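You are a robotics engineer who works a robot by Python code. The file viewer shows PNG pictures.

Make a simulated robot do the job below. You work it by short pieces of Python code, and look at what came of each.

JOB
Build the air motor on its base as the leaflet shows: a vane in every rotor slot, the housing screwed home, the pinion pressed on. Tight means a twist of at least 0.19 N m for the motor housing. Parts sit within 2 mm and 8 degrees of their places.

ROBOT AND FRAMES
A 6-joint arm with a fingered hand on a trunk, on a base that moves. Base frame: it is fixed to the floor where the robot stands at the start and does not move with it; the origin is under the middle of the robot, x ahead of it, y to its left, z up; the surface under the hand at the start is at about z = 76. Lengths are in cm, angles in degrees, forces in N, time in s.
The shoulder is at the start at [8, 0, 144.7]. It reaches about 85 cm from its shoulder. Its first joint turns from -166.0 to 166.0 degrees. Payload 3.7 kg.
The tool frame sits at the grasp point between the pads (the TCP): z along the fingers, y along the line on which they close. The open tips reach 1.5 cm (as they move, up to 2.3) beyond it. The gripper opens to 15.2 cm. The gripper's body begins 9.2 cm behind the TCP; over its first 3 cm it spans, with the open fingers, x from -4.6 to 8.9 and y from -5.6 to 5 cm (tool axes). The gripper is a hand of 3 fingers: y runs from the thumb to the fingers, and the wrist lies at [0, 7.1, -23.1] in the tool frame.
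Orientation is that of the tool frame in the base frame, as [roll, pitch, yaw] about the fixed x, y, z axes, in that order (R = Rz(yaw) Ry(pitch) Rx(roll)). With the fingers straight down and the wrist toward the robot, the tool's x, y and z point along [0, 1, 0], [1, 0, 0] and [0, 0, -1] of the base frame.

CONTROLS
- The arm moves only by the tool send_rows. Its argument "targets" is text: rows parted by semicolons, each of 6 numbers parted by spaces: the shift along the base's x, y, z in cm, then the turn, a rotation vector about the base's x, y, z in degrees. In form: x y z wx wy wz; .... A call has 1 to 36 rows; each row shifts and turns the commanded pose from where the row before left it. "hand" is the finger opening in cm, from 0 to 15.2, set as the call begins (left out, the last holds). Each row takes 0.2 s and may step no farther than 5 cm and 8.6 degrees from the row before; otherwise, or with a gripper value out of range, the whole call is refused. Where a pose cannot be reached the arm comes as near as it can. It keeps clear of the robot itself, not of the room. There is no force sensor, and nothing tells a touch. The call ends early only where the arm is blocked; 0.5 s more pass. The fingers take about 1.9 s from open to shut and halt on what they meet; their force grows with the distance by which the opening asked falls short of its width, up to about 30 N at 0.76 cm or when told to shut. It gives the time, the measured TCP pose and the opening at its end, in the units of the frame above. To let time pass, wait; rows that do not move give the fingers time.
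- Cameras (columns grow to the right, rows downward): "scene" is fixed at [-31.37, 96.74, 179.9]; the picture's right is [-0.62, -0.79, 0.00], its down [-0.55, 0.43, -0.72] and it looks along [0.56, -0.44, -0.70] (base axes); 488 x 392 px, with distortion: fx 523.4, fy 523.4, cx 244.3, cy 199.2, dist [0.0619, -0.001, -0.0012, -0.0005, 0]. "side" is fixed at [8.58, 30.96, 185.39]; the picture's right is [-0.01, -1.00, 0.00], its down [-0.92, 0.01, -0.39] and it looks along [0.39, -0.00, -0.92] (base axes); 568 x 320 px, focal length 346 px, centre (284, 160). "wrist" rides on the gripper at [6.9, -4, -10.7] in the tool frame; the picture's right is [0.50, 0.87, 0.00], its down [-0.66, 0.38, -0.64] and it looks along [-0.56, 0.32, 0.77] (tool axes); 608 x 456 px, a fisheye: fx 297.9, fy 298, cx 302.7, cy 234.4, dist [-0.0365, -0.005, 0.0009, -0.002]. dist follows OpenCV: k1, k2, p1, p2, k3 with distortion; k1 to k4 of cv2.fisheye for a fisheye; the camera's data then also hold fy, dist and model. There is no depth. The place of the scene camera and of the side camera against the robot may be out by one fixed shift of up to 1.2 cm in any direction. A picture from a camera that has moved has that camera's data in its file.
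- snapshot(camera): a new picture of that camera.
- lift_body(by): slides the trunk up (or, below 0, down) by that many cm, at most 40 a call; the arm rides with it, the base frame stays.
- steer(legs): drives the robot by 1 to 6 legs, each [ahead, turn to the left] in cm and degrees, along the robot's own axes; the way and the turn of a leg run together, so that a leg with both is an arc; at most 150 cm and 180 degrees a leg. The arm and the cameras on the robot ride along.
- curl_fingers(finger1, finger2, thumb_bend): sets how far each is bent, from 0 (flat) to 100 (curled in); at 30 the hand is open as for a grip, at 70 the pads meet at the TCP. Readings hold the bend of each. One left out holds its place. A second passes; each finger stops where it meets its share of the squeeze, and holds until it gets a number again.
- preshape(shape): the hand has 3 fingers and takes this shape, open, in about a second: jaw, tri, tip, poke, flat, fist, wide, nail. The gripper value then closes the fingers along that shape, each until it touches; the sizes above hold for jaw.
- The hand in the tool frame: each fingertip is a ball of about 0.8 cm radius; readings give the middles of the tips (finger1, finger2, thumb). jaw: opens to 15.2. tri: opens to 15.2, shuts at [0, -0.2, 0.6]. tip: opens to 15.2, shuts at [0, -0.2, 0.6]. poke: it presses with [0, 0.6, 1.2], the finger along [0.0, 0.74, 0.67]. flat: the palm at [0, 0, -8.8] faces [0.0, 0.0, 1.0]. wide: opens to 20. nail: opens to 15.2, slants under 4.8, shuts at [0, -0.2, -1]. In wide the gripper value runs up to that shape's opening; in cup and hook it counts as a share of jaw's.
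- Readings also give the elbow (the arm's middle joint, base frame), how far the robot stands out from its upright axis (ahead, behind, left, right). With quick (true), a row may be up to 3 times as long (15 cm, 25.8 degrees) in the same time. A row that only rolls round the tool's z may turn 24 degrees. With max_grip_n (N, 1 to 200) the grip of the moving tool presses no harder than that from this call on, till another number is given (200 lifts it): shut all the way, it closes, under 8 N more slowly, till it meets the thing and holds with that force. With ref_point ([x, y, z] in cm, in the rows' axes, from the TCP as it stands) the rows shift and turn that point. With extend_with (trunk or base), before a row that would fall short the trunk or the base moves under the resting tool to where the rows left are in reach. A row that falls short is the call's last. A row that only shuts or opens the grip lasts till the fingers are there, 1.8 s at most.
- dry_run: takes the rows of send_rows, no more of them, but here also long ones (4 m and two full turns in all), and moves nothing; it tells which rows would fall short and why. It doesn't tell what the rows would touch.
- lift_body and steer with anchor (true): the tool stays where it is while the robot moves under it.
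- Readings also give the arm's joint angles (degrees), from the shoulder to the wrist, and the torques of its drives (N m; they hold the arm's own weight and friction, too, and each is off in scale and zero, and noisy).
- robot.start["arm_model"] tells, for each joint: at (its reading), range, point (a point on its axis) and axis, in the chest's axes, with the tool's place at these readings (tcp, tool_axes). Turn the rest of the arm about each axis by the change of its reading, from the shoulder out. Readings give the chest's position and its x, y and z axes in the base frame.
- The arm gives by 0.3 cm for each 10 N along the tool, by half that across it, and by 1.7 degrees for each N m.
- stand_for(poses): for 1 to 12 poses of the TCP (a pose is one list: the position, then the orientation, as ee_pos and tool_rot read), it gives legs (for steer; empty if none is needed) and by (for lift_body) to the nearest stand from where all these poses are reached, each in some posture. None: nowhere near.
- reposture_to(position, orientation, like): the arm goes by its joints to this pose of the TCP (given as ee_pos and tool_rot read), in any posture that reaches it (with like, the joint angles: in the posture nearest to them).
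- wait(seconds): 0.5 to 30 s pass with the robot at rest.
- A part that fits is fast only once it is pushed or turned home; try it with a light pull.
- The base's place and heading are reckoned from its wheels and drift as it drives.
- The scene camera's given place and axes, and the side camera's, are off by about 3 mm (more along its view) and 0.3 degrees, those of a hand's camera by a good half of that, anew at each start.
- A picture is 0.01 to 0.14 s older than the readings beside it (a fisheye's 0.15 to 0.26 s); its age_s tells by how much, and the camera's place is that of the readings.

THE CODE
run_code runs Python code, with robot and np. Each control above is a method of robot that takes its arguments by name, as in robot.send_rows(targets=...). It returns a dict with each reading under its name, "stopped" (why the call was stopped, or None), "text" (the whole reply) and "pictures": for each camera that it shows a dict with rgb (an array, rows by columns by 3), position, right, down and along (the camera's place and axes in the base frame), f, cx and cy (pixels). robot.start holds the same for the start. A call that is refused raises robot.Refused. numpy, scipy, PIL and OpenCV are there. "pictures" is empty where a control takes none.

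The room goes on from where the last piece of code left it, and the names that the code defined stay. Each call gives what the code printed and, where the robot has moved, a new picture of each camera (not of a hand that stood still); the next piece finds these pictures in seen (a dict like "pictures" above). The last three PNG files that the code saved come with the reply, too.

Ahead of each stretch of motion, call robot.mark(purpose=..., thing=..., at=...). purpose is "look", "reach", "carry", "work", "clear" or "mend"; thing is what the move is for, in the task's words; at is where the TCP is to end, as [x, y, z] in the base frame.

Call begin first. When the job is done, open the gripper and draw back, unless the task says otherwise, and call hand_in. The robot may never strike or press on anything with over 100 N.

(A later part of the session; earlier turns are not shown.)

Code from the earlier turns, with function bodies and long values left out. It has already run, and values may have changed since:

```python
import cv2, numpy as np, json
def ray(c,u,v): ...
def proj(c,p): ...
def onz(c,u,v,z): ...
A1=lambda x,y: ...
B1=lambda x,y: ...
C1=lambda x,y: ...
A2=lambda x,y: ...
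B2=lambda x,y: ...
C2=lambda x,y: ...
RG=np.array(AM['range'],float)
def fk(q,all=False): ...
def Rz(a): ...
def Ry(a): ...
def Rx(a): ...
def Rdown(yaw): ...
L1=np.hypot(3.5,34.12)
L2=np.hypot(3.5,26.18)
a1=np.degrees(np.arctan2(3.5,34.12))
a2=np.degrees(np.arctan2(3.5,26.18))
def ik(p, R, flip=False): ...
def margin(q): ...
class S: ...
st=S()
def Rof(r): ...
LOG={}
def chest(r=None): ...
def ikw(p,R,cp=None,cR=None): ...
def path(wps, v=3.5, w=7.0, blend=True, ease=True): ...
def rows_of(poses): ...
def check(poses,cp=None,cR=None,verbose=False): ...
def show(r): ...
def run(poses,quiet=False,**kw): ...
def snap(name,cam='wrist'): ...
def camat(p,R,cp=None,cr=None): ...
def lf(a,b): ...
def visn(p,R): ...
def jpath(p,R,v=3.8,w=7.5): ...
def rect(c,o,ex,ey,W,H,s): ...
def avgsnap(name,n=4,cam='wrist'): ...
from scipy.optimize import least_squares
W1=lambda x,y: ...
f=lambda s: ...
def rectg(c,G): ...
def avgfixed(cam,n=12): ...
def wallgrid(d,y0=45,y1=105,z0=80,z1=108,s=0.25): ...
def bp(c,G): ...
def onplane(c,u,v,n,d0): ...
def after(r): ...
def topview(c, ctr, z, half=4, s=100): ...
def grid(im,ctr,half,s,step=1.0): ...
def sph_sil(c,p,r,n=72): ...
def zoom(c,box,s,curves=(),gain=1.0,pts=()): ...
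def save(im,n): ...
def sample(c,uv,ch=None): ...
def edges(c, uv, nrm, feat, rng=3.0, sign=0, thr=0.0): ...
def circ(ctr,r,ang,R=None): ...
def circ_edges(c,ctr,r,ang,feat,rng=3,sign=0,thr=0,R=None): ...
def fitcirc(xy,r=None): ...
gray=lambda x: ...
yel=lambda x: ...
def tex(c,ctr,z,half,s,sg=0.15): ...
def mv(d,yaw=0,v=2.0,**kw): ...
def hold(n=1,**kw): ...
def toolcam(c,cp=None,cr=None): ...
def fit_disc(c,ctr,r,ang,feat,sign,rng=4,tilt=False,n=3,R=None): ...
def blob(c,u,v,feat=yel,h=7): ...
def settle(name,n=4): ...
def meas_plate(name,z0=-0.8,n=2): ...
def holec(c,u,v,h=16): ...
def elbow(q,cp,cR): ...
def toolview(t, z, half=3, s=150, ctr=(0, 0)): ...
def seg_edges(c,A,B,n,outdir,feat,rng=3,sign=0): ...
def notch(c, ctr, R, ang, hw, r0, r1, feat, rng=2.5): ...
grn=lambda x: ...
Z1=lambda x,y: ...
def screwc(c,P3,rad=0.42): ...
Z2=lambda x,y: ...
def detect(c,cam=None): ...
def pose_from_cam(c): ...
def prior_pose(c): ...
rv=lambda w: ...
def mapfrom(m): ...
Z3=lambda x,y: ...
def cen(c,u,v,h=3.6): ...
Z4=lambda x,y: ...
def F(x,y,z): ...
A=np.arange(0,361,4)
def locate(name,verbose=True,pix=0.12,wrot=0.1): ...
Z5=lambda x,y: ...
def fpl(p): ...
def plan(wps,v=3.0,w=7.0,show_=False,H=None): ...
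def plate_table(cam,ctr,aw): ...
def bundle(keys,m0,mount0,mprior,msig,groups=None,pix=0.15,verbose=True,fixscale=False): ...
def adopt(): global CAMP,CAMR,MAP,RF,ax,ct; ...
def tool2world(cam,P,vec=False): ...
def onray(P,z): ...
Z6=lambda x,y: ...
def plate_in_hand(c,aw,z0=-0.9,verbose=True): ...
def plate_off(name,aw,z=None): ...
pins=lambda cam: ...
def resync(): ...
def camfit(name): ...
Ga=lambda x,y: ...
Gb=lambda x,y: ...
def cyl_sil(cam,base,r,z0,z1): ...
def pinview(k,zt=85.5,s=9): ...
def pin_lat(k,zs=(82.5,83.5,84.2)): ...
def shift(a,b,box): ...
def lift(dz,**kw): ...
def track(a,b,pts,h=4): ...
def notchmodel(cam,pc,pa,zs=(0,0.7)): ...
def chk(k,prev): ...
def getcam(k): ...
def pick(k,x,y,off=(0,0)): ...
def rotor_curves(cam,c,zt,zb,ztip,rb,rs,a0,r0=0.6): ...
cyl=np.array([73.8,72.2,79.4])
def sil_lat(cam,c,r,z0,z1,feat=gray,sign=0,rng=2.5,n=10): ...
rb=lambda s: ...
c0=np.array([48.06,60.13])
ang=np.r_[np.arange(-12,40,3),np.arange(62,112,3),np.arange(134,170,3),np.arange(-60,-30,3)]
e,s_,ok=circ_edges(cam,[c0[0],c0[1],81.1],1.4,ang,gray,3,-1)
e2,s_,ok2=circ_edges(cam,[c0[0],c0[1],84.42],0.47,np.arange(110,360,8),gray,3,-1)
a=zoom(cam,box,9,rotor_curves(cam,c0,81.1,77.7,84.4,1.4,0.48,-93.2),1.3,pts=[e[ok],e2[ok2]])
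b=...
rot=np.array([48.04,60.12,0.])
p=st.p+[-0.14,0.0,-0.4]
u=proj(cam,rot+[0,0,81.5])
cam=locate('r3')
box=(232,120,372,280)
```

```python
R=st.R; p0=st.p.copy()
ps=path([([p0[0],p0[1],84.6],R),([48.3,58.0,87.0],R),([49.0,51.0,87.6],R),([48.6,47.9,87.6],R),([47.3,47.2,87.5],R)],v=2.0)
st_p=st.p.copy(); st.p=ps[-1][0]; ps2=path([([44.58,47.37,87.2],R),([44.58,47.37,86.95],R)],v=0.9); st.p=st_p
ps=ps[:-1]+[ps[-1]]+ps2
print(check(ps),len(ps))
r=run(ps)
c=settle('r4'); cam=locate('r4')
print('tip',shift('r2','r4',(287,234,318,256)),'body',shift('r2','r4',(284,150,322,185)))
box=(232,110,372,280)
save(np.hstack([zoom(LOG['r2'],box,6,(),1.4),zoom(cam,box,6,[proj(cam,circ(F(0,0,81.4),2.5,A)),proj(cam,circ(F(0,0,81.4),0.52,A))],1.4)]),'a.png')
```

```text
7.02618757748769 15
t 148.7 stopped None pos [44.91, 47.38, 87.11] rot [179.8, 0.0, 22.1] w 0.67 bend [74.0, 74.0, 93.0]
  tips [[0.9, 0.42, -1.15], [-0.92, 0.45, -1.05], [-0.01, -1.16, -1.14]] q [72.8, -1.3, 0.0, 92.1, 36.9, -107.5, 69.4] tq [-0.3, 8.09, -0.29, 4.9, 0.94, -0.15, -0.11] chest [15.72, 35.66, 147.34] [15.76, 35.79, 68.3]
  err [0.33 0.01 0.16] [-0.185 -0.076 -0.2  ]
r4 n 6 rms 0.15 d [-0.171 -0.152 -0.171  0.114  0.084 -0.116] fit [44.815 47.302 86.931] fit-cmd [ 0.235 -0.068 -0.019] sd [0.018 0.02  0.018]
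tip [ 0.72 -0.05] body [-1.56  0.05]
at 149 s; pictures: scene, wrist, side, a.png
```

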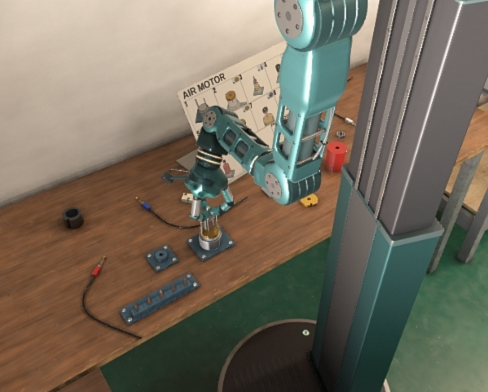

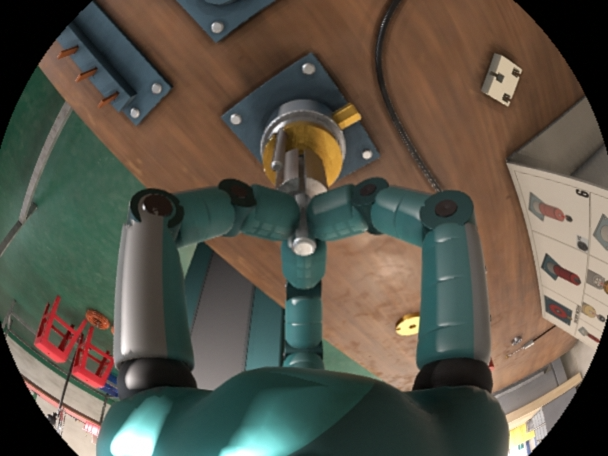

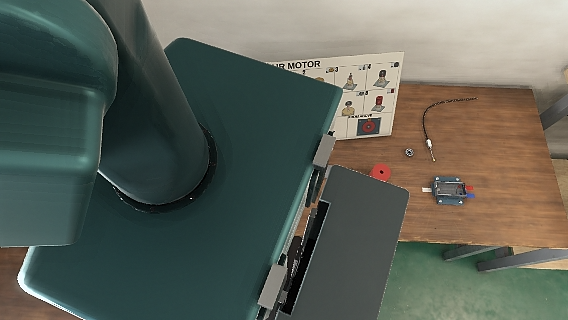

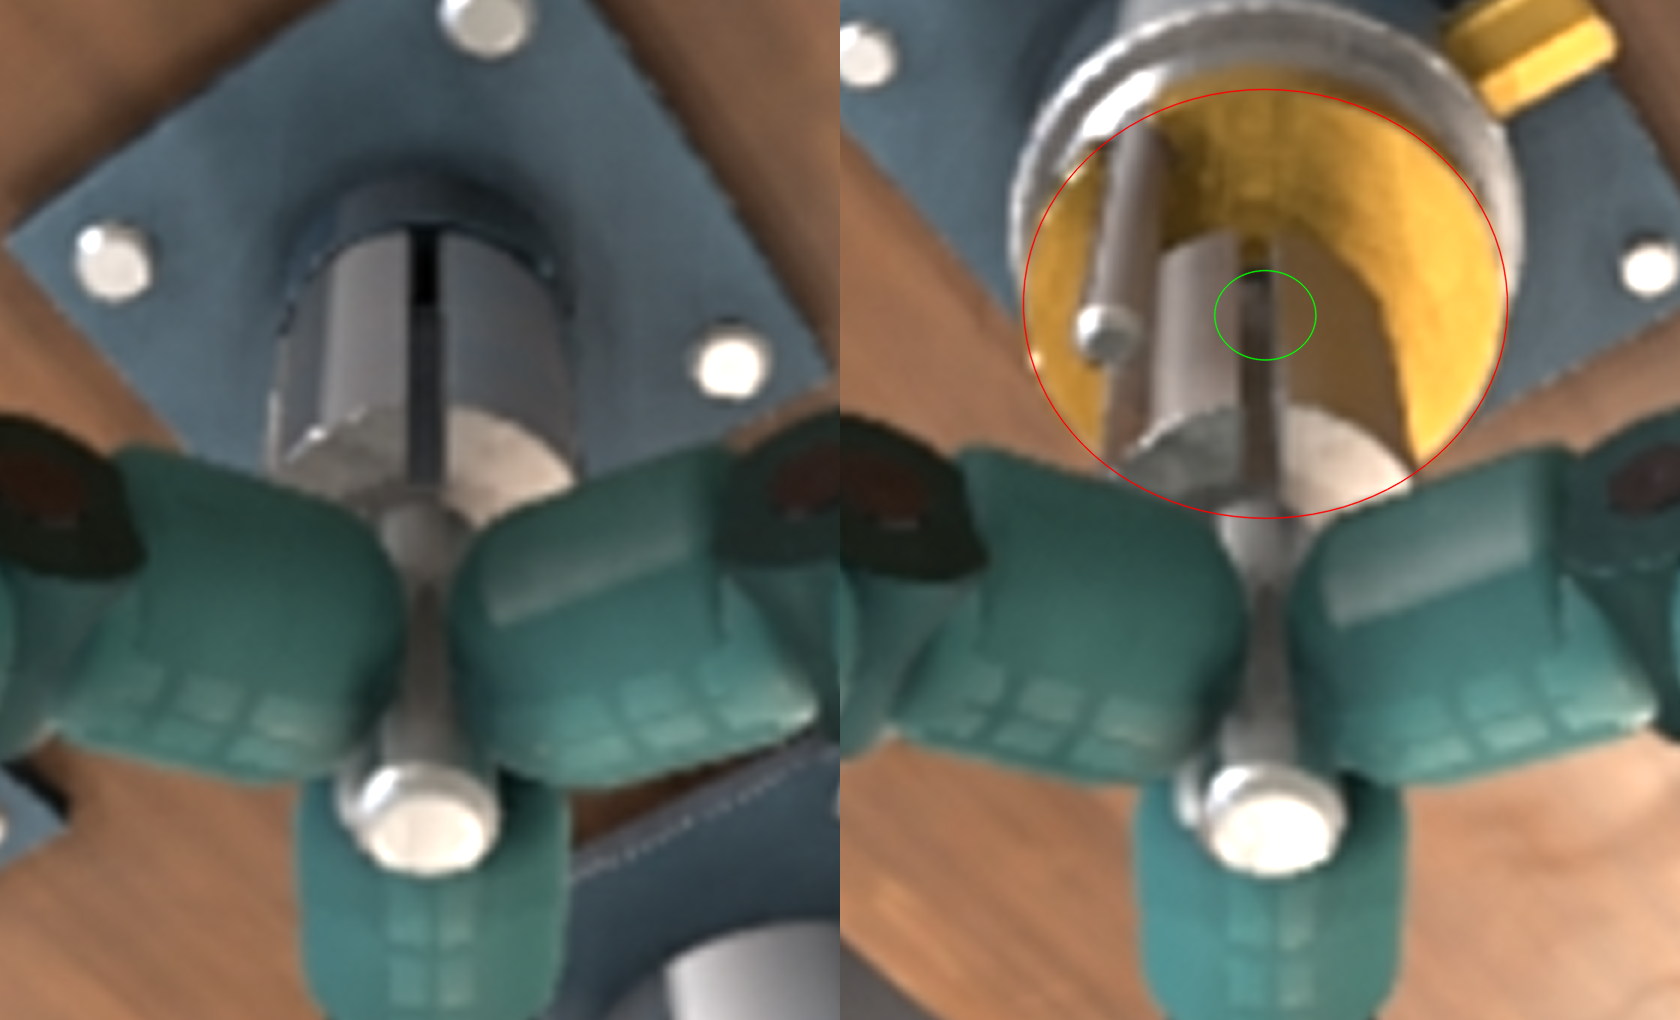

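```python
def rotor_edges(cam,top,Rr,view):
    ez=Rr[:,2]; out=[]
    a1=view+np.r_[np.arange(-62,-12,3),np.arange(12,55,3)]
    e,s_,ok=circ_edges(cam,top,1.39,a1,gray,3,0,R=Rr); out.append((e[ok],0.0,1.39))
    a2=view+np.r_[np.arange(-42,-12,3),np.arange(12,60,3)]
    e,s_,ok=circ_edges(cam,top-3.38*ez,1.39,a2,lambda s:(s[...,0]-s[...,2])/(s.sum(-1)+20)*300,3,0,R=Rr); out.append((e[ok],-3.38,1.39))
    a3=view+np.r_[np.arange(110,251,10)]
    e,s_,ok=circ_edges(cam,top+3.28*ez,0.49,a3,gray,3,-1,R=Rr); out.append((e[ok],3.28,0.49))
    return out
def rotor_fit(k,top0,view=52):
    cam=LOG[k]['cam']; x=np.r_[top0,0,0]
    for it in range(3):
        Rr=rv(np.r_[x[3:],0]); ed=rotor_edges(cam,x[:3],Rr,view)
        def f(x):
            ez=rv(np.r_[x[3:],0])[:,2]; res=[]
            for e,h,r_ in ed:
                c_=x[:3]+h*ez; X=onplane(cam,e[:,0],e[:,1],ez,ez@c_); res.append(np.linalg.norm(X-c_,axis=1)-r_)
            # grip centre prior
            g=tool2world(cam,[0,0,-1.0]); t_=(g-x[:3])@ez; res.append(((x[:3]+t_*ez-g)[:2]-G0)*2.0)
            return np.concatenate(res)
        s=least_squares(f,x,loss='cauchy',f_scale=0.02); x=s.x
    ez=rv(np.r_[x[3:],0])[:,2]
    print(k,'top',x[:3],'tilt',x[3:],'stub end',x[:3]-4.08*ez,'med',np.median(np.abs(s.fun)).round(3))
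    return x,ed
G0=np.array([0.03,0.03])
x2,ed2=rotor_fit('r2',[48.04,60.12,81.18]); x4,ed4=rotor_fit('r4',[44.8,47.4,85.8])
def rv_(k,x,ed):
    cam=LOG[k]['cam']; Rr=rv(np.r_[x[3:],0]); ez=Rr[:,2]
    return zoom(cam,(262,135,342,265),9,[proj(cam,circ(x[:3]+h*ez,r_,A,Rr)) for h,r_ in ((0,1.39),(-3.38,1.39),(3.28,0.49),(-4.08,0.49))]+[proj(cam,circ(F(0,0,81.4),0.52,A))],1.4,pts=[e for e,_,_ in ed])
save(np.hstack([rv_('r2',x2,ed2),rv_('r4',x4,ed4)]),'a.png')
cam=LOG['r4']['cam']
print(fit_disc(cam,F(0,0,81.4),2.5,52+np.r_[np.arange(-110,-20,3),np.arange(62,110,3)],yel,-1))
```

```text
r2 top [48.003 60.107 81.164] tilt [0.562 0.138] stub end [47.993 60.147 77.084] med 0.012
r4 top [44.78  47.384 85.776] tilt [2.103 1.649] stub end [44.663 47.534 81.7  ] med 0.01
(array([44.737, 47.291, 81.129]), array([0., 0.]), np.float64(0.0063716554669881464), 46)
at 149 s; pictures: a.png
```

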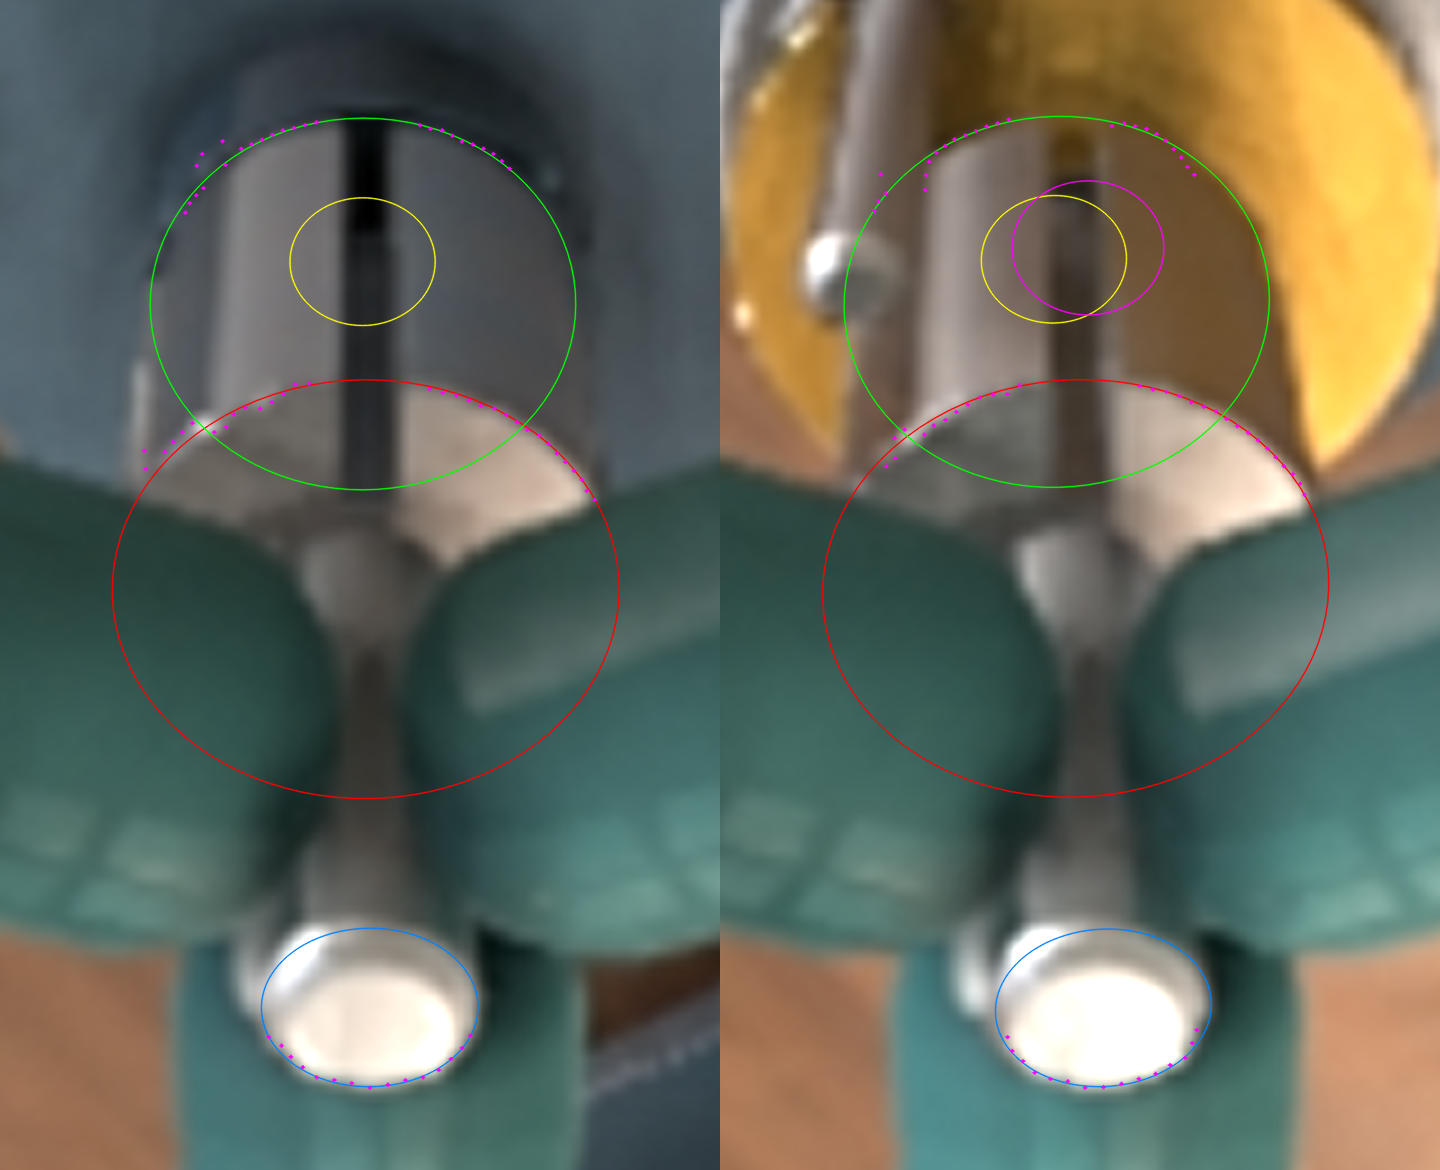

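```python
p=st.p+[0.05,-0.12,0]
r=run([(p+[0,0,-0.1],st.R),(p+[0,0,-0.3],st.R),(p+[0,0,-0.55],st.R)])
def rchk(k):
    c=settle(k); cam=locate(k)
    print('tip',shift('r4',k,(287,234,318,256)),'top',shift('r4',k,(284,172,326,188)),'slot',shift('r4',k,(294,158,310,176)))
    box=(242,120,362,270)
    save(np.hstack([zoom(LOG['r4'],box,6,(),1.4),zoom(cam,box,6,[proj(cam,circ(F(0,0,81.4),2.5,A)),proj(cam,circ(F(0,0,81.4),0.52,A)),proj(cam,circ(F(0,0,81.4),1.39,A))],1.4)]),'a.png')
rchk('r5')
```

```text
t 150.2 stopped None pos [44.87, 47.33, 86.38] rot [179.8, 0.0, 22.1] w 0.68 bend [74.0, 74.0, 93.0]
  tips [[0.9, 0.42, -1.15], [-0.92, 0.45, -1.05], [-0.01, -1.16, -1.14]] q [72.8, -1.1, 0.0, 90.6, 36.7, -106.5, 68.7] tq [-0.29, 8.11, -0.42, 5.05, 0.97, -0.18, -0.21] chest [15.7, 35.67, 147.34] [15.76, 35.79, 68.3]
  err [ 0.24  0.08 -0.02] [-0.185 -0.076 -0.2  ]
r5 n 6 rms 0.21 d [-0.089 -0.112 -0.018  0.187  0.038  0.005] fit [44.86  47.295 86.372] fit-cmd [ 0.23   0.045 -0.028] sd [0.017 0.023 0.02 ]
tip [-0.38 -0.29] top [0.46 0.46] slot [0.93 2.04]
at 151 s; pictures: scene, wrist, side, a.png
```

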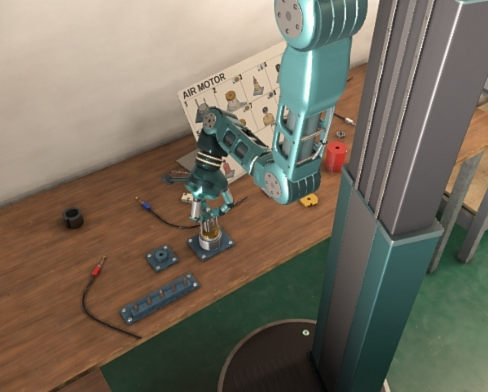

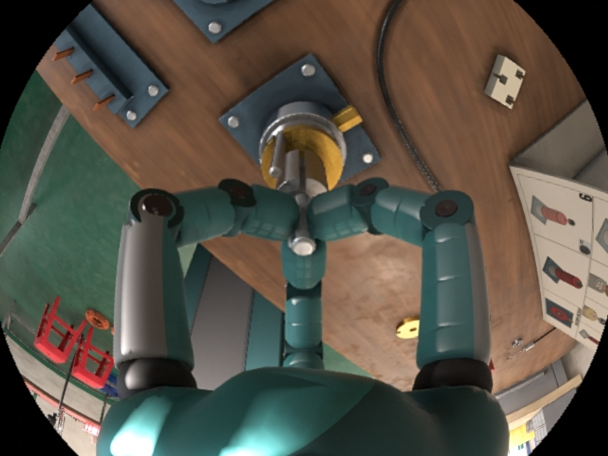

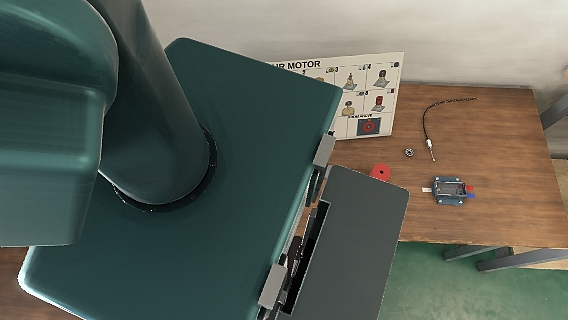

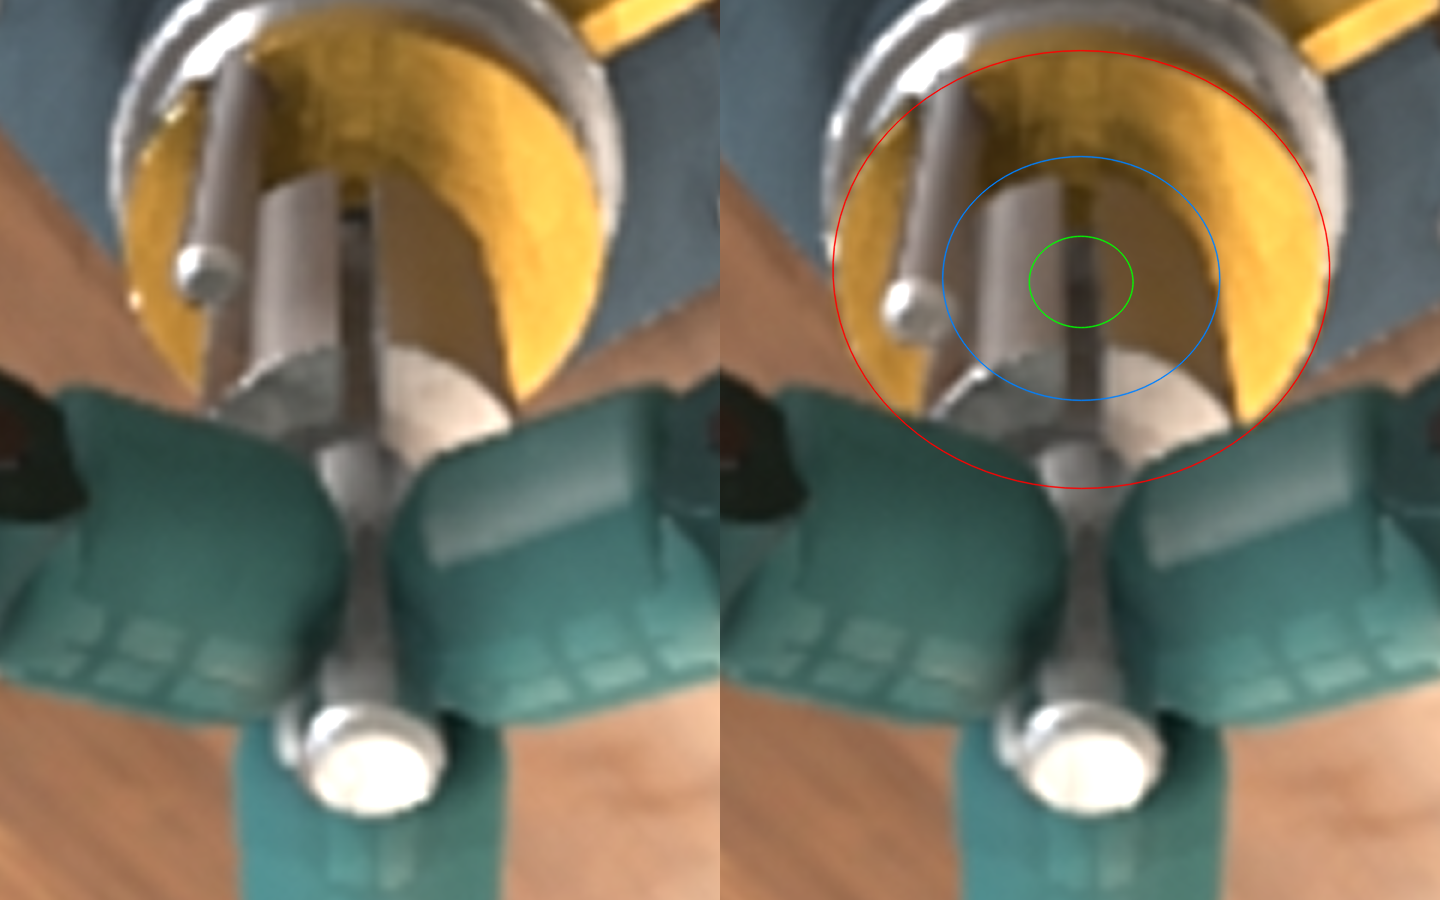

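```python
p=st.p+[-0.03,-0.02,0]
r=run([(p+[0,0,-0.25],st.R),(p+[0,0,-0.47],st.R)])
rchk('r6')
```

```text
t 151.5 stopped None pos [44.83, 47.38, 85.98] rot [179.8, -0.1, 22.1] w 0.67 bend [74.0, 74.0, 93.0]
  tips [[0.9, 0.42, -1.15], [-0.92, 0.45, -1.05], [-0.01, -1.16, -1.14]] q [72.9, -1.0, 0.0, 89.5, 36.5, -105.6, 67.9] tq [0.84, 7.24, -0.26, 5.05, 0.93, -0.36, -0.2] chest [15.7, 35.67, 147.34] [15.76, 35.79, 68.3]
  err [0.23 0.15 0.05] [-0.147 -0.168 -0.2  ]
r6 n 6 rms 0.23 d [-0.138 -0.082 -0.07   0.08   0.015  0.044] fit [44.842 47.243 85.897] fit-cmd [ 0.242  0.013 -0.033] sd [0.016 0.018 0.02 ]
tip [-0.24  0.14] top [ 0.16 -0.06] slot [ 0.12 -4.42]
at 152 s; pictures: scene, wrist, side, a.png
```

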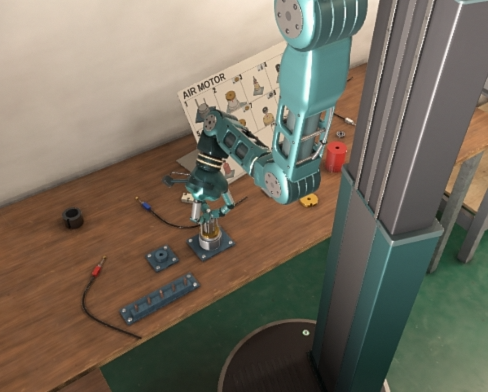

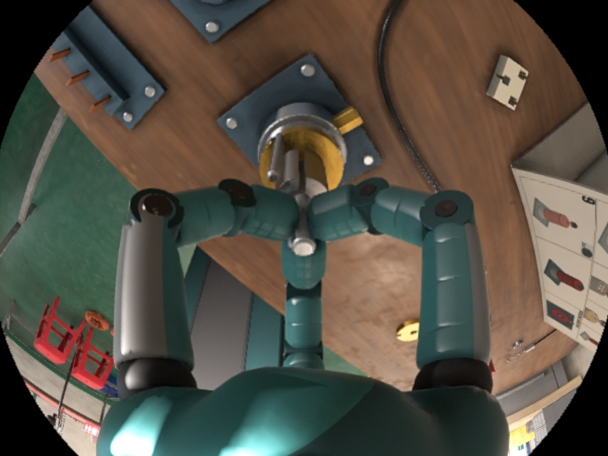

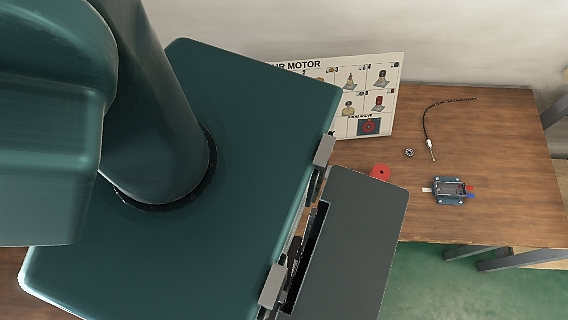

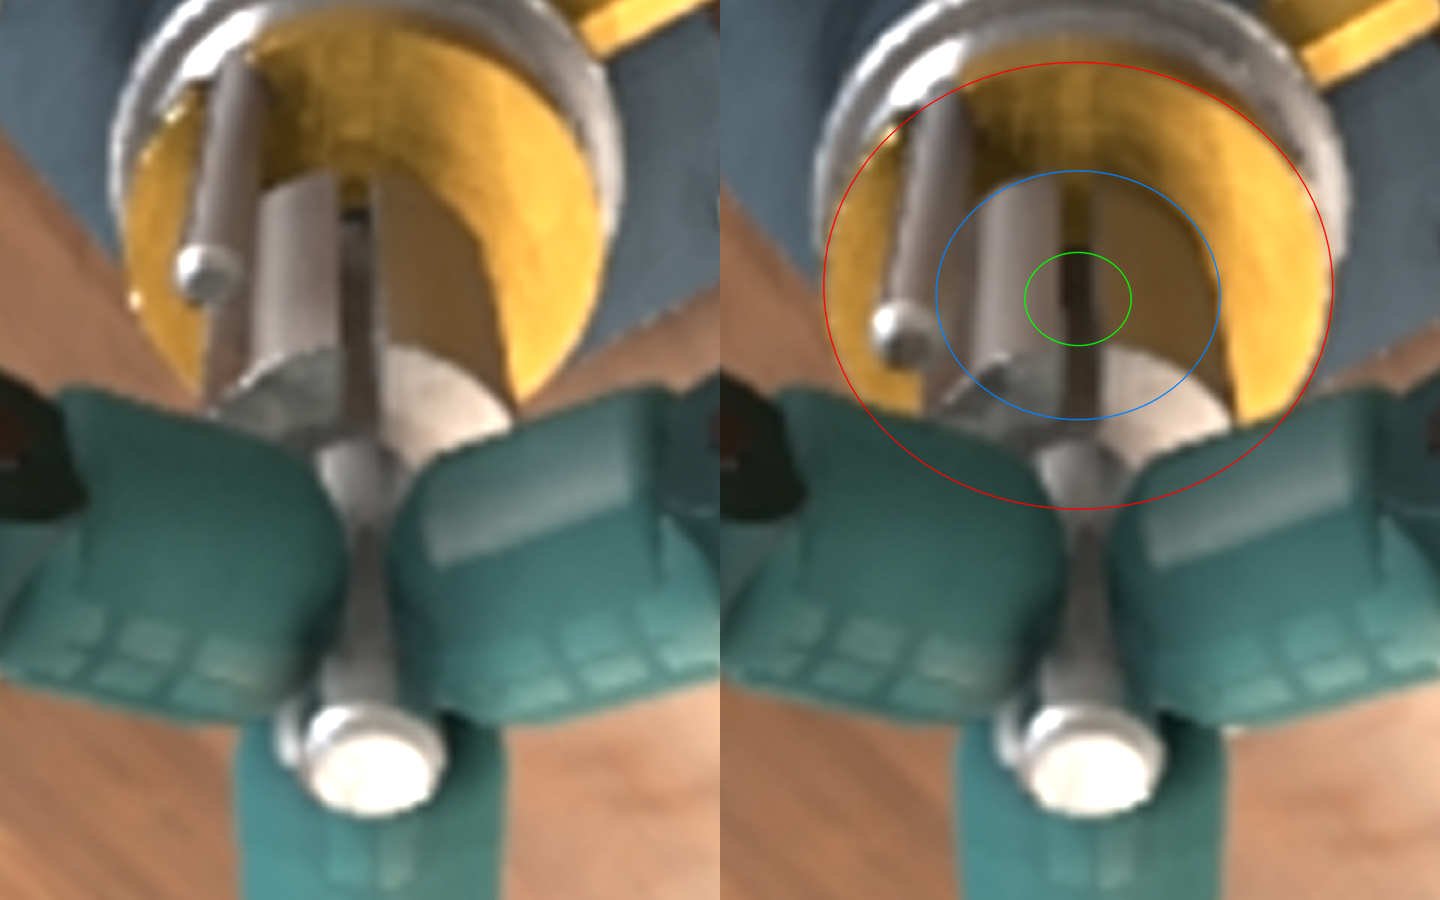

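```python
cp,cR=chest()
print(RG)
for yaw in (11,71,66):
    for H in (147.4,135,128,124,120,116,112,108):
        c2=cp.copy(); c2[2]=H
        q=ikw([73.6,72.0,76.8],Rdown(yaw),c2,cR); print(yaw,H,None if q is None else np.round(q),round(margin(q),1))
for yaw in (22,26.8,-33,-20):
    for z in (88,89.3,90,91):
        q=ikw([44.6,47.4,z],Rdown(yaw)); print(yaw,z,None if q is None else np.round(q),round(margin(q),1))
```

```text
[[-164.  164.]
 [ -66.  124.]
 [   0.    0.]
 [   2.  147.]
 [-164.  164.]
 [-115.   55.]
 [-172.  172.]]
11 147.4 None -99
11 135 None -99
11 128 None -99
11 124 None -99
11 120 None -99
11 116 None -99
11 112 None -99
11 108 None -99
71 147.4 None -99
71 135 None -99
71 128 None -99
71 124 None -99
71 120 None -99
71 116 None -99
71 112 None -99
71 108 None -99
66 147.4 None -99
66 135 None -99
66 128 None -99
66 124 None -99
66 120 None -99
66 116 None -99
66 112 None -99
66 108 None -99
22 88 [  73.   -2.    0.   95.   38. -109.   71.] 5.9
22 89.3 [  73.   -2.    0.   98.   38. -111.   73.] 3.6
22 90 [  73.   -2.    0.  100.   39. -113.   74.] 2.4
22 91 [  73.   -2.    0.  102.   39. -114.   75.] 0.7
26.8 88 [  72.   -1.    0.   94.   36. -112.   67.] 3.4
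26.8 89.3 [  72.   -1.    0.   97.   37. -114.   69.] 1.1
26.8 90 [  72.   -1.    0.   99.   38. -115.   70.] -0.1
26.8 91 [  72.   -1.    0.  101.   38. -117.   72.] -1.8
-33 88 [ 72. -13.   0. 106.  36. -74. 115.] 40.8
-33 89.3 [ 72. -13.   0. 109.  35. -76. 116.] 38.5
-33 90 [ 72. -13.   0. 110.  35. -78. 117.] 36.9
-33 91 [ 72. -13.   0. 112.  35. -79. 118.] 34.8
-20 88 [ 74. -10.   0. 103.  39. -83. 103.] 31.8
-20 89.3 [ 74. -10.   0. 106.  39. -85. 105.] 29.6
-20 90 [ 74. -10.   0. 108.  39. -87. 106.] 28.4
-20 91 [ 74. -10.   0. 110.  39. -88. 107.] 26.7
at 152 s; pictures: none, as the robot has not moved
```

```python
for yaw in (-49,11,40,71,131):
    out=[]
    for H in (147.4,135,125,120,115,110,105,100):
        c2=cp.copy(); c2[2]=H; best=None
        for D in np.arange(70,30,-0.5):
            p=np.array([18.6,43.2,76.8])+D*np.array([np.cos(np.radians(27.6)),np.sin(np.radians(27.6)),0])
            q=ikw(p,Rdown(yaw),c2,cR)
            if margin(q)>3: best=D;break
        out.append((H,best))
    print(yaw,out)
for yaw in (11,71):
    print(robot.stand_for(poses=[[73.6,72.0,76.8,180,0,yaw],[73.6,72.0,82,180,0,yaw]])['text'])
```

```text
-49 [(147.4, np.float64(44.0)), (135, np.float64(56.0)), (125, np.float64(61.5)), (120, np.float64(63.5)), (115, np.float64(65.5)), (110, np.float64(66.5)), (105, np.float64(67.0)), (100, np.float64(67.0))]
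11 [(147.4, np.float64(38.5)), (135, np.float64(50.5)), (125, np.float64(56.5)), (120, np.float64(58.5)), (115, np.float64(60.0)), (110, np.float64(61.0)), (105, np.float64(62.0)), (100, np.float64(62.0))]
40 [(147.4, np.float64(35.0)), (135, np.float64(47.0)), (125, np.float64(53.0)), (120, np.float64(55.0)), (115, np.float64(56.5)), (110, np.float64(57.5)), (105, np.float64(58.0)), (100, None)]
71 [(147.4, np.float64(32.0)), (135, np.float64(44.0)), (125, np.float64(50.0)), (120, None), (115, None), (110, None), (105, None), (100, None)]
131 [(147.4, np.float64(30.5)), (135, np.float64(42.0)), (125, None), (120, None), (115, None), (110, None), (105, None), (100, None)]
legs: [[0.0, -26.6], [16.77, 0.0], [0.0, -33.4]]
by: -30.0
legs: None
by: None
at 152 s; pictures: scene, wrist, side
```

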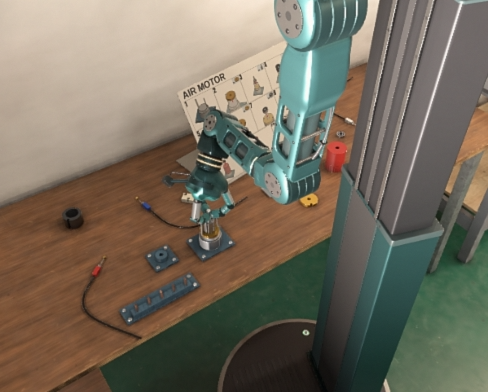

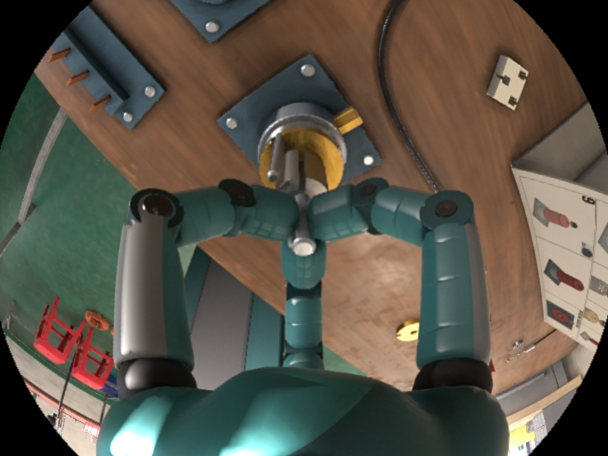

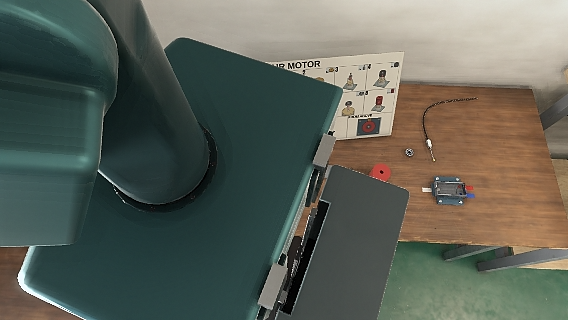

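```python
print({k:(v if k not in('pictures','arm_model','text') else '...') for k,v in robot.start.items()})
print(robot.start['text'][:2500])
for yaw in (-36,-2,3,6):
    for H in (125,122,118,114,112,110,108):
        c2=cp.copy(); c2[2]=H
        q=ikw([73.5,72.0,76.8],Rdown(yaw),c2,cR); print(yaw,H,None if q is None else np.round(q),round(margin(q),1))
for yaw in (-38,-80):
    for z in (82,89.3):
        q=ikw([44.6,47.4,z],Rdown(yaw)); print(yaw,z,None if q is None else np.round(q),round(margin(q),1))
for yaw in (-36,3):
    rows=rows_of([(np.array([73.5,72.0,76.8]),Rdown(yaw))])
    print(robot.dry_run(targets=rows)['text'])
```

```text
{'stopped': None, 'text': '...', 'clock': 0.0, 'ee_pos': [52.24, -11.91, 92.26], 'tool_rot': [-179.9, 0.0, 90.0], 'gripper_width': 15.19, 'shape': 'jaw', 'bend': [30.0, 30.0, 30.0], 'fingertips': [[7.35, 4.18, 0.69], [-7.31, 4.12, 0.58], [0.02, -8.33, 0.69]], 'joint angles': [13.1, 49.1, 0.0, 27.1, -9.3, -115.2, -14.1], 'joint torques': [0.02, 22.27, -0.22, 4.26, -0.14, -0.67, -0.11], 'elbow': [35.52, -6.48, 125.18], 'trunk travel left (down, up)': [-80.7, 3.3], 'robot x, y, heading': [0.34, -0.39, -0.1], 'stands out': [65.0, 26.8, 30.4, 30.4], 'chest position': [0.02, 0.07, 144.69], 'chest axes': [[1.0, 0.0, 0.0], [0.0, 1.0, 0.0], [0.0, 0.0, 1.0]], 'pictures': '...', 'arm_model': '...'}
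clock: 0.0
ee_pos: [52.24, -11.91, 92.26]
tool_rot: [-179.9, 0.0, 90.0]
gripper_width: 15.19
shape: jaw
bend: [30.0, 30.0, 30.0]
fingertips: [[7.35, 4.18, 0.69], [-7.31, 4.12, 0.58], [0.02, -8.33, 0.69]]
joint angles: [13.1, 49.1, 0.0, 27.1, -9.3, -115.2, -14.1]
joint torques: [0.02, 22.27, -0.22, 4.26, -0.14, -0.67, -0.11]
elbow: [35.52, -6.48, 125.18]
trunk travel left (down, up): [-80.7, 3.3]
robot x, y, heading: [0.34, -0.39, -0.1]
stands out: [65.0, 26.8, 30.4, 30.4]
chest position: [0.02, 0.07, 144.69]
chest axes: [[1.0, 0.0, 0.0], [0.0, 1.0, 0.0], [0.0, 0.0, 1.0]]
-36 125 None -99
-36 122 [ 44.  55.   0.  31.  23. -52. 142.] 13.5
-36 118 [ 44.  53.   0.  44.  21. -62. 147.] 25.4
-36 114 [ 44.  54.   0.  51.  20. -70. 150.] 22.4
-36 112 [ 44.  54.   0.  54.  19. -73. 151.] 21.2
-36 110 [ 44.  55.   0.  56.  19. -76. 152.] 20.1
-36 108 [ 44.  57.   0.  58.  19. -79. 153.] 19.1
-2 125 None -99
-2 122 None -99
-2 118 None -99
-2 114 [ 46.  66.   0.  24.  38. -75. 109.] 5.6
-2 112 [ 46.  65.   0.  31.  37. -79. 112.] 12.7
-2 110 [ 46.  65.   0.  35.  36. -83. 115.] 16.9
-2 108 [ 46.  66.   0.  38.  36. -86. 117.] 19.9
3 125 None -99
3 122 None -99
3 118 None -99
3 114 None -99
3 112 [ 47.  70.   0.  20.  39. -78. 104.] 2.4
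3 110 [ 47.  68.   0.  28.  38. -83. 108.] 10.0
3 108 [ 47.  68.   0.  32.  38. -86. 111.] 14.0
6 125 None -99
6 122 None -99
6 118 None -99
6 114 None -99
6 112 None -99
6 110 [ 47.  71.   0.  21.  39. -82. 103.] 3.0
6 108 [ 47.  70.   0.  27.  38. -86. 107.] 9.2
-38 82 [ 72. -12.   0.  91.  38. -60. 111.] 54.3
-38 89.3 [ 72. -14.   0. 109.  34. -73. 121.] 37.7
-80 82 [ 59. -16.   0.  94.   1. -39. 179.] -6.8
-80 89.3 [ 59. -18.   0. 112.   1. -54. 179.] -7.1
would fall short: row 1 (row 1: the arm is stretched; short by 17.3 cm and 26.0 degrees; the last pose is in reach with the trunk moved by -25.0 cm; with extend_with the robot looks for a place from which the rows are in reach)
fingertips at the last pose, as now bent (base frame): [[74.1, 71.1, 77.9], [72.6, 72.2, 77.9], [74.3, 73.0, 77.9]]
would fall short: row 1 (row 1: the arm is stretched; short by 19.7 cm and 9.0 degrees; the last pose is in reach with the trunk moved by -35.0 cm; with extend_with the robot looks for a place from which the rows are in reach)
fingertips at the last pose, as now bent (base frame): [[74.6, 71.6, 77.9], [72.8, 71.5, 77.9], [73.6, 73.2, 77.9]]
at 152 s; pictures: scene, wrist, side
```

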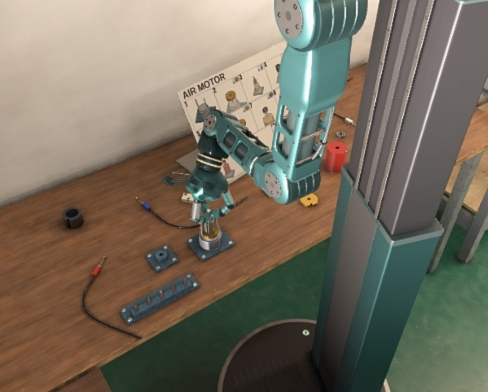

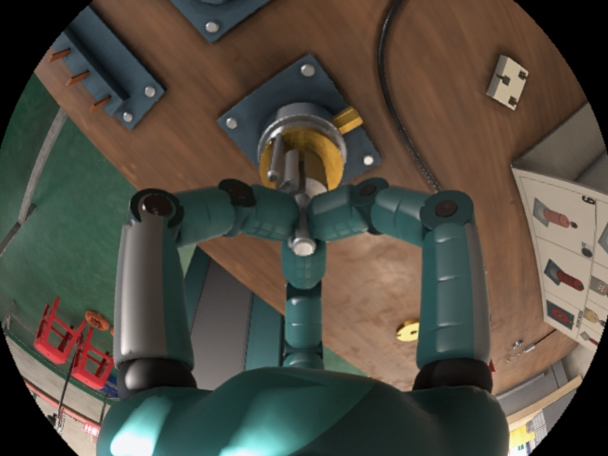

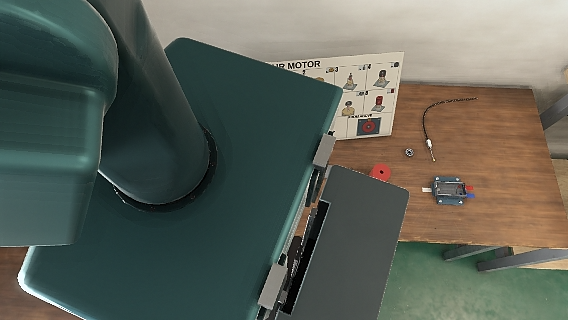

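```python
print(L1,L2,a1,a2,st.r['elbow'],st.r['joint angles'])
def elbow(q,cp,cR):
    b=np.radians(q[1]+a1); return cp+cR@(np.array([7.99,0,0])+Rz(-q[0])@np.array([L1*np.sin(b),0,-L1*np.cos(b)]))
print(elbow(np.array(st.r['joint angles']),cp,cR))
for P,Hs in (([66.0,68.0,94],(147.4,130,120,110)),([68.0,69,97],(147.4,130,120,110)),([70,70,88],(110,)),([73.5,72,82],(110,)),([73.5,72,76.8],(110,109))):
    for H in Hs:
        c2=cp.copy(); c2[2]=H; q=ikw(P,Rdown(2),c2,cR)
        print(P,H,None if q is None else (np.round(q),round(margin(q),1),np.round(elbow(q,c2,cR),1)))
```

```text
34.29904371844789 26.412921080410626 5.85686577003063 7.614711942031023 [21.4, 42.83, 113.32] [72.9, -1.0, 0.0, 89.5, 36.5, -105.7, 67.9]
[ 21.552  42.854 113.163]
[66.0, 68.0, 94] 147.4 (array([ 48.,  42.,   0.,  39.,  40., -72.,  99.]), np.float64(21.4), array([ 42.5,  52. , 124.4]))
[66.0, 68.0, 94] 130 (array([  48.,   44.,    0.,   75.,   38., -100.,  122.]), np.float64(14.5), array([ 43.1,  52.3, 107.7]))
[66.0, 68.0, 94] 120 (array([  48.,   52.,    0.,   80.,   41., -112.,  131.]), np.float64(3.5), array([ 46. ,  53.3, 101.9]))
[66.0, 68.0, 94] 110 (array([  48.,   64.,    0.,   79.,   44., -119.,  139.]), np.float64(-4.2), array([48.8, 54.4, 98.3]))
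[68.0, 69, 97] 147.4 (array([ 47.,  48.,   0.,  35.,  40., -72., 100.]), np.float64(16.8), array([ 44.4,  52.9, 127. ]))
[68.0, 69, 97] 130 (array([  47.,   50.,    0.,   68.,   38., -100.,  122.]), np.float64(14.5), array([ 45.2,  53.2, 110.7]))
[68.0, 69, 97] 120 (array([  47.,   59.,    0.,   72.,   40., -110.,  131.]), np.float64(4.6), array([ 47.7,  54.1, 105.4]))
[68.0, 69, 97] 110 (array([  47.,   71.,    0.,   68.,   43., -117.,  137.]), np.float64(-1.7), array([ 49.9,  55. , 102.4]))
[70, 70, 88] 110 (array([  47.,   64.,    0.,   63.,   39., -107.,  128.]), np.float64(8.1), array([48.7, 54.7, 98.2]))
[73.5, 72, 82] 110 (array([ 47.,  69.,   0.,  37.,  37., -90., 115.]), np.float64(18.9), array([ 49.5,  55.3, 101.1]))
[73.5, 72, 76.8] 110 (array([ 47.,  67.,   0.,  30.,  38., -83., 110.]), np.float64(11.6), array([ 49.2,  55.2, 100.1]))
[73.5, 72, 76.8] 109 (array([ 47.,  67.,   0.,  32.,  37., -85., 111.]), np.float64(13.7), array([49.2, 55.2, 99.1]))
at 152 s; pictures: none, as the robot has not moved
```

```python
best=[]
for t in np.arange(0.6,0.95,0.025):
    for z in np.arange(86,100,1.0):
        for yaw in (2,-10,-20):
            P=np.array([44.8,47.3,z])*(1-t)+t*np.array([73.5,72,z]); ms=[]
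            for H in (147.4,110):
                c2=cp.copy(); c2[2]=H; ms.append(margin(ikw(P,Rdown(yaw),c2,cR)))
            best.append((min(ms),yaw,np.round(P,1),np.round(ms,1)))
for yaw in (2,-10,-20):
    b=sorted([x for x in best if x[1]==yaw],key=lambda x:-x[0])[:3]
    for x in b: print(x)
```

```text
(np.float64(0.7941511968870287), 2, array([69.9, 68.9, 99. ]), array([7.5, 0.8]))
(np.float64(-0.54956998496192), 2, array([69.2, 68.3, 97. ]), array([ 6. , -0.5]))
(np.float64(-0.9340749794813661), 2, array([69.2, 68.3, 98. ]), array([13. , -0.9]))
(np.float64(5.731467384603462), -10, array([70.6, 69.5, 98. ]), array([7.2, 5.7]))
(np.float64(5.374167847852377), -10, array([70.6, 69.5, 99. ]), array([13.6,  5.4]))
(np.float64(4.5266616911080035), -10, array([69.9, 68.9, 96. ]), array([4.9, 4.5]))
(np.float64(9.220664808280958), -20, array([71.3, 70.1, 99. ]), array([14.6,  9.2]))
(np.float64(8.720261124772918), -20, array([71.3, 70.1, 98. ]), array([8.7, 9.6]))
(np.float64(7.8362700760256985), -20, array([70.6, 69.5, 97. ]), array([13.7,  7.8]))
at 152 s; pictures: none, as the robot has not moved
```

```python
robot.mark(purpose='clear',thing='rotor',at=[44.6,47.25,89.5])
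p0=st.p.copy(); R=st.R
r=run([(p0,R),(p0,R)]+path([([p0[0],p0[1],89.6],R)],v=1.5),hand=6.2)
c=snap('r7')
robot.mark(purpose='reach',thing='cylinder',at=[73.4,72.0,81.0])
ps=plan([([67,67,93],Rdown(2))],v=4.2)
r=run(ps); c=snap('c0')
r=lift(-20,anchor=True)
ps=plan([([73.3,72.0,95],Rdown(2))],v=3.5)
r=run(ps)
r=lift(-14)
c=settle('c1'); cam=camfit('c1')
save(grid(topview(cam,cyl,79.45,3.5,130),cyl,3.5,130),'a.png')
```

```text
t 155.2 stopped None pos [44.75, 47.29, 89.67] rot [179.9, 0.0, 22.1] w 6.24 bend [55.0, 55.0, 46.0]
  tips [[3.41, 2.08, -0.02], [-3.44, 1.97, -0.04], [-0.04, -3.97, 0.07]] q [72.8, -1.7, 0.0, 98.0, 38.1, -111.9, 73.0] tq [0.52, 7.92, -0.26, 5.1, 0.9, -0.26, -0.07] chest [15.69, 35.67, 147.34] [15.76, 35.79, 68.3]
  err [0.15 0.06 0.07] [-0.093 -0.038 -0.2  ]
rows 9 min margin 4.7 at 0 max joint step 16.5 last q [ 49.105  46.274   0.     28.553  41.691 -67.469  93.064]
t 157.6 stopped None pos [67.32, 67.19, 93.26] rot [-179.9, 0.0, 1.8] w 6.24 bend [55.0, 55.0, 46.0]
  tips [[3.41, 2.08, -0.02], [-3.44, 1.97, -0.04], [-0.04, -3.97, 0.07]] q [49.1, 48.6, 0.0, 24.2, 42.3, -65.9, 91.8] tq [-0.36, 22.84, -0.38, 4.77, 0.86, 0.11, -0.14] chest [15.63, 35.67, 147.13] [15.76, 35.79, 68.3]
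  err [0.32 0.19 0.26] [ 0.1    0.003 -0.2  ]
t 161.0 stopped None pos [67.55, 67.36, 93.24] rot [-179.8, 0.0, 1.9] w 6.24 bend [55.0, 55.0, 46.0]
  tips [[3.41, 2.08, -0.02], [-3.44, 1.97, -0.04], [-0.04, -3.97, 0.07]] q [49.1, 47.1, 0.0, 72.2, 39.0, -102.0, 121.6] tq [0.14, 23.13, -0.33, 4.74, 0.67, 0.44, -0.16] chest [15.75, 35.78, 127.16] [15.76, 35.79, 68.3]
rows 4 min margin 14.0 at 0 max joint step 15.6 last q [ 46.6    66.098   0.     34.835  37.363 -86.165 112.042]
t 162.3 stopped None pos [73.86, 72.34, 95.21] rot [-179.9, 0.1, 1.9] w 6.24 bend [55.0, 55.0, 46.0]
  tips [[3.41, 2.08, -0.02], [-3.44, 1.97, -0.04], [-0.04, -3.97, 0.07]] q [46.6, 71.2, 0.0, 23.7, 37.8, -81.3, 108.5] tq [0.27, 26.63, -0.33, 5.33, 0.92, 0.12, -0.09] chest [15.73, 35.78, 127.17] [15.76, 35.79, 68.3]
  err [0.56 0.34 0.21] [ 0.097  0.103 -0.1  ]
t 164.6 stopped None pos [74.07, 72.26, 81.21] rot [-179.8, 0.1, 1.8] w 6.24 bend [55.0, 55.0, 46.0]
  tips [[3.41, 2.08, -0.02], [-3.44, 1.97, -0.04], [-0.04, -3.97, 0.07]] q [46.6, 71.7, 0.0, 22.7, 37.9, -80.8, 108.1] tq [0.18, 26.56, -0.35, 4.96, 0.84, 0.31, -0.17] chest [15.54, 35.64, 113.17] [15.76, 35.79, 68.3]
at 165 s; pictures: scene, wrist, side, a.png
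```

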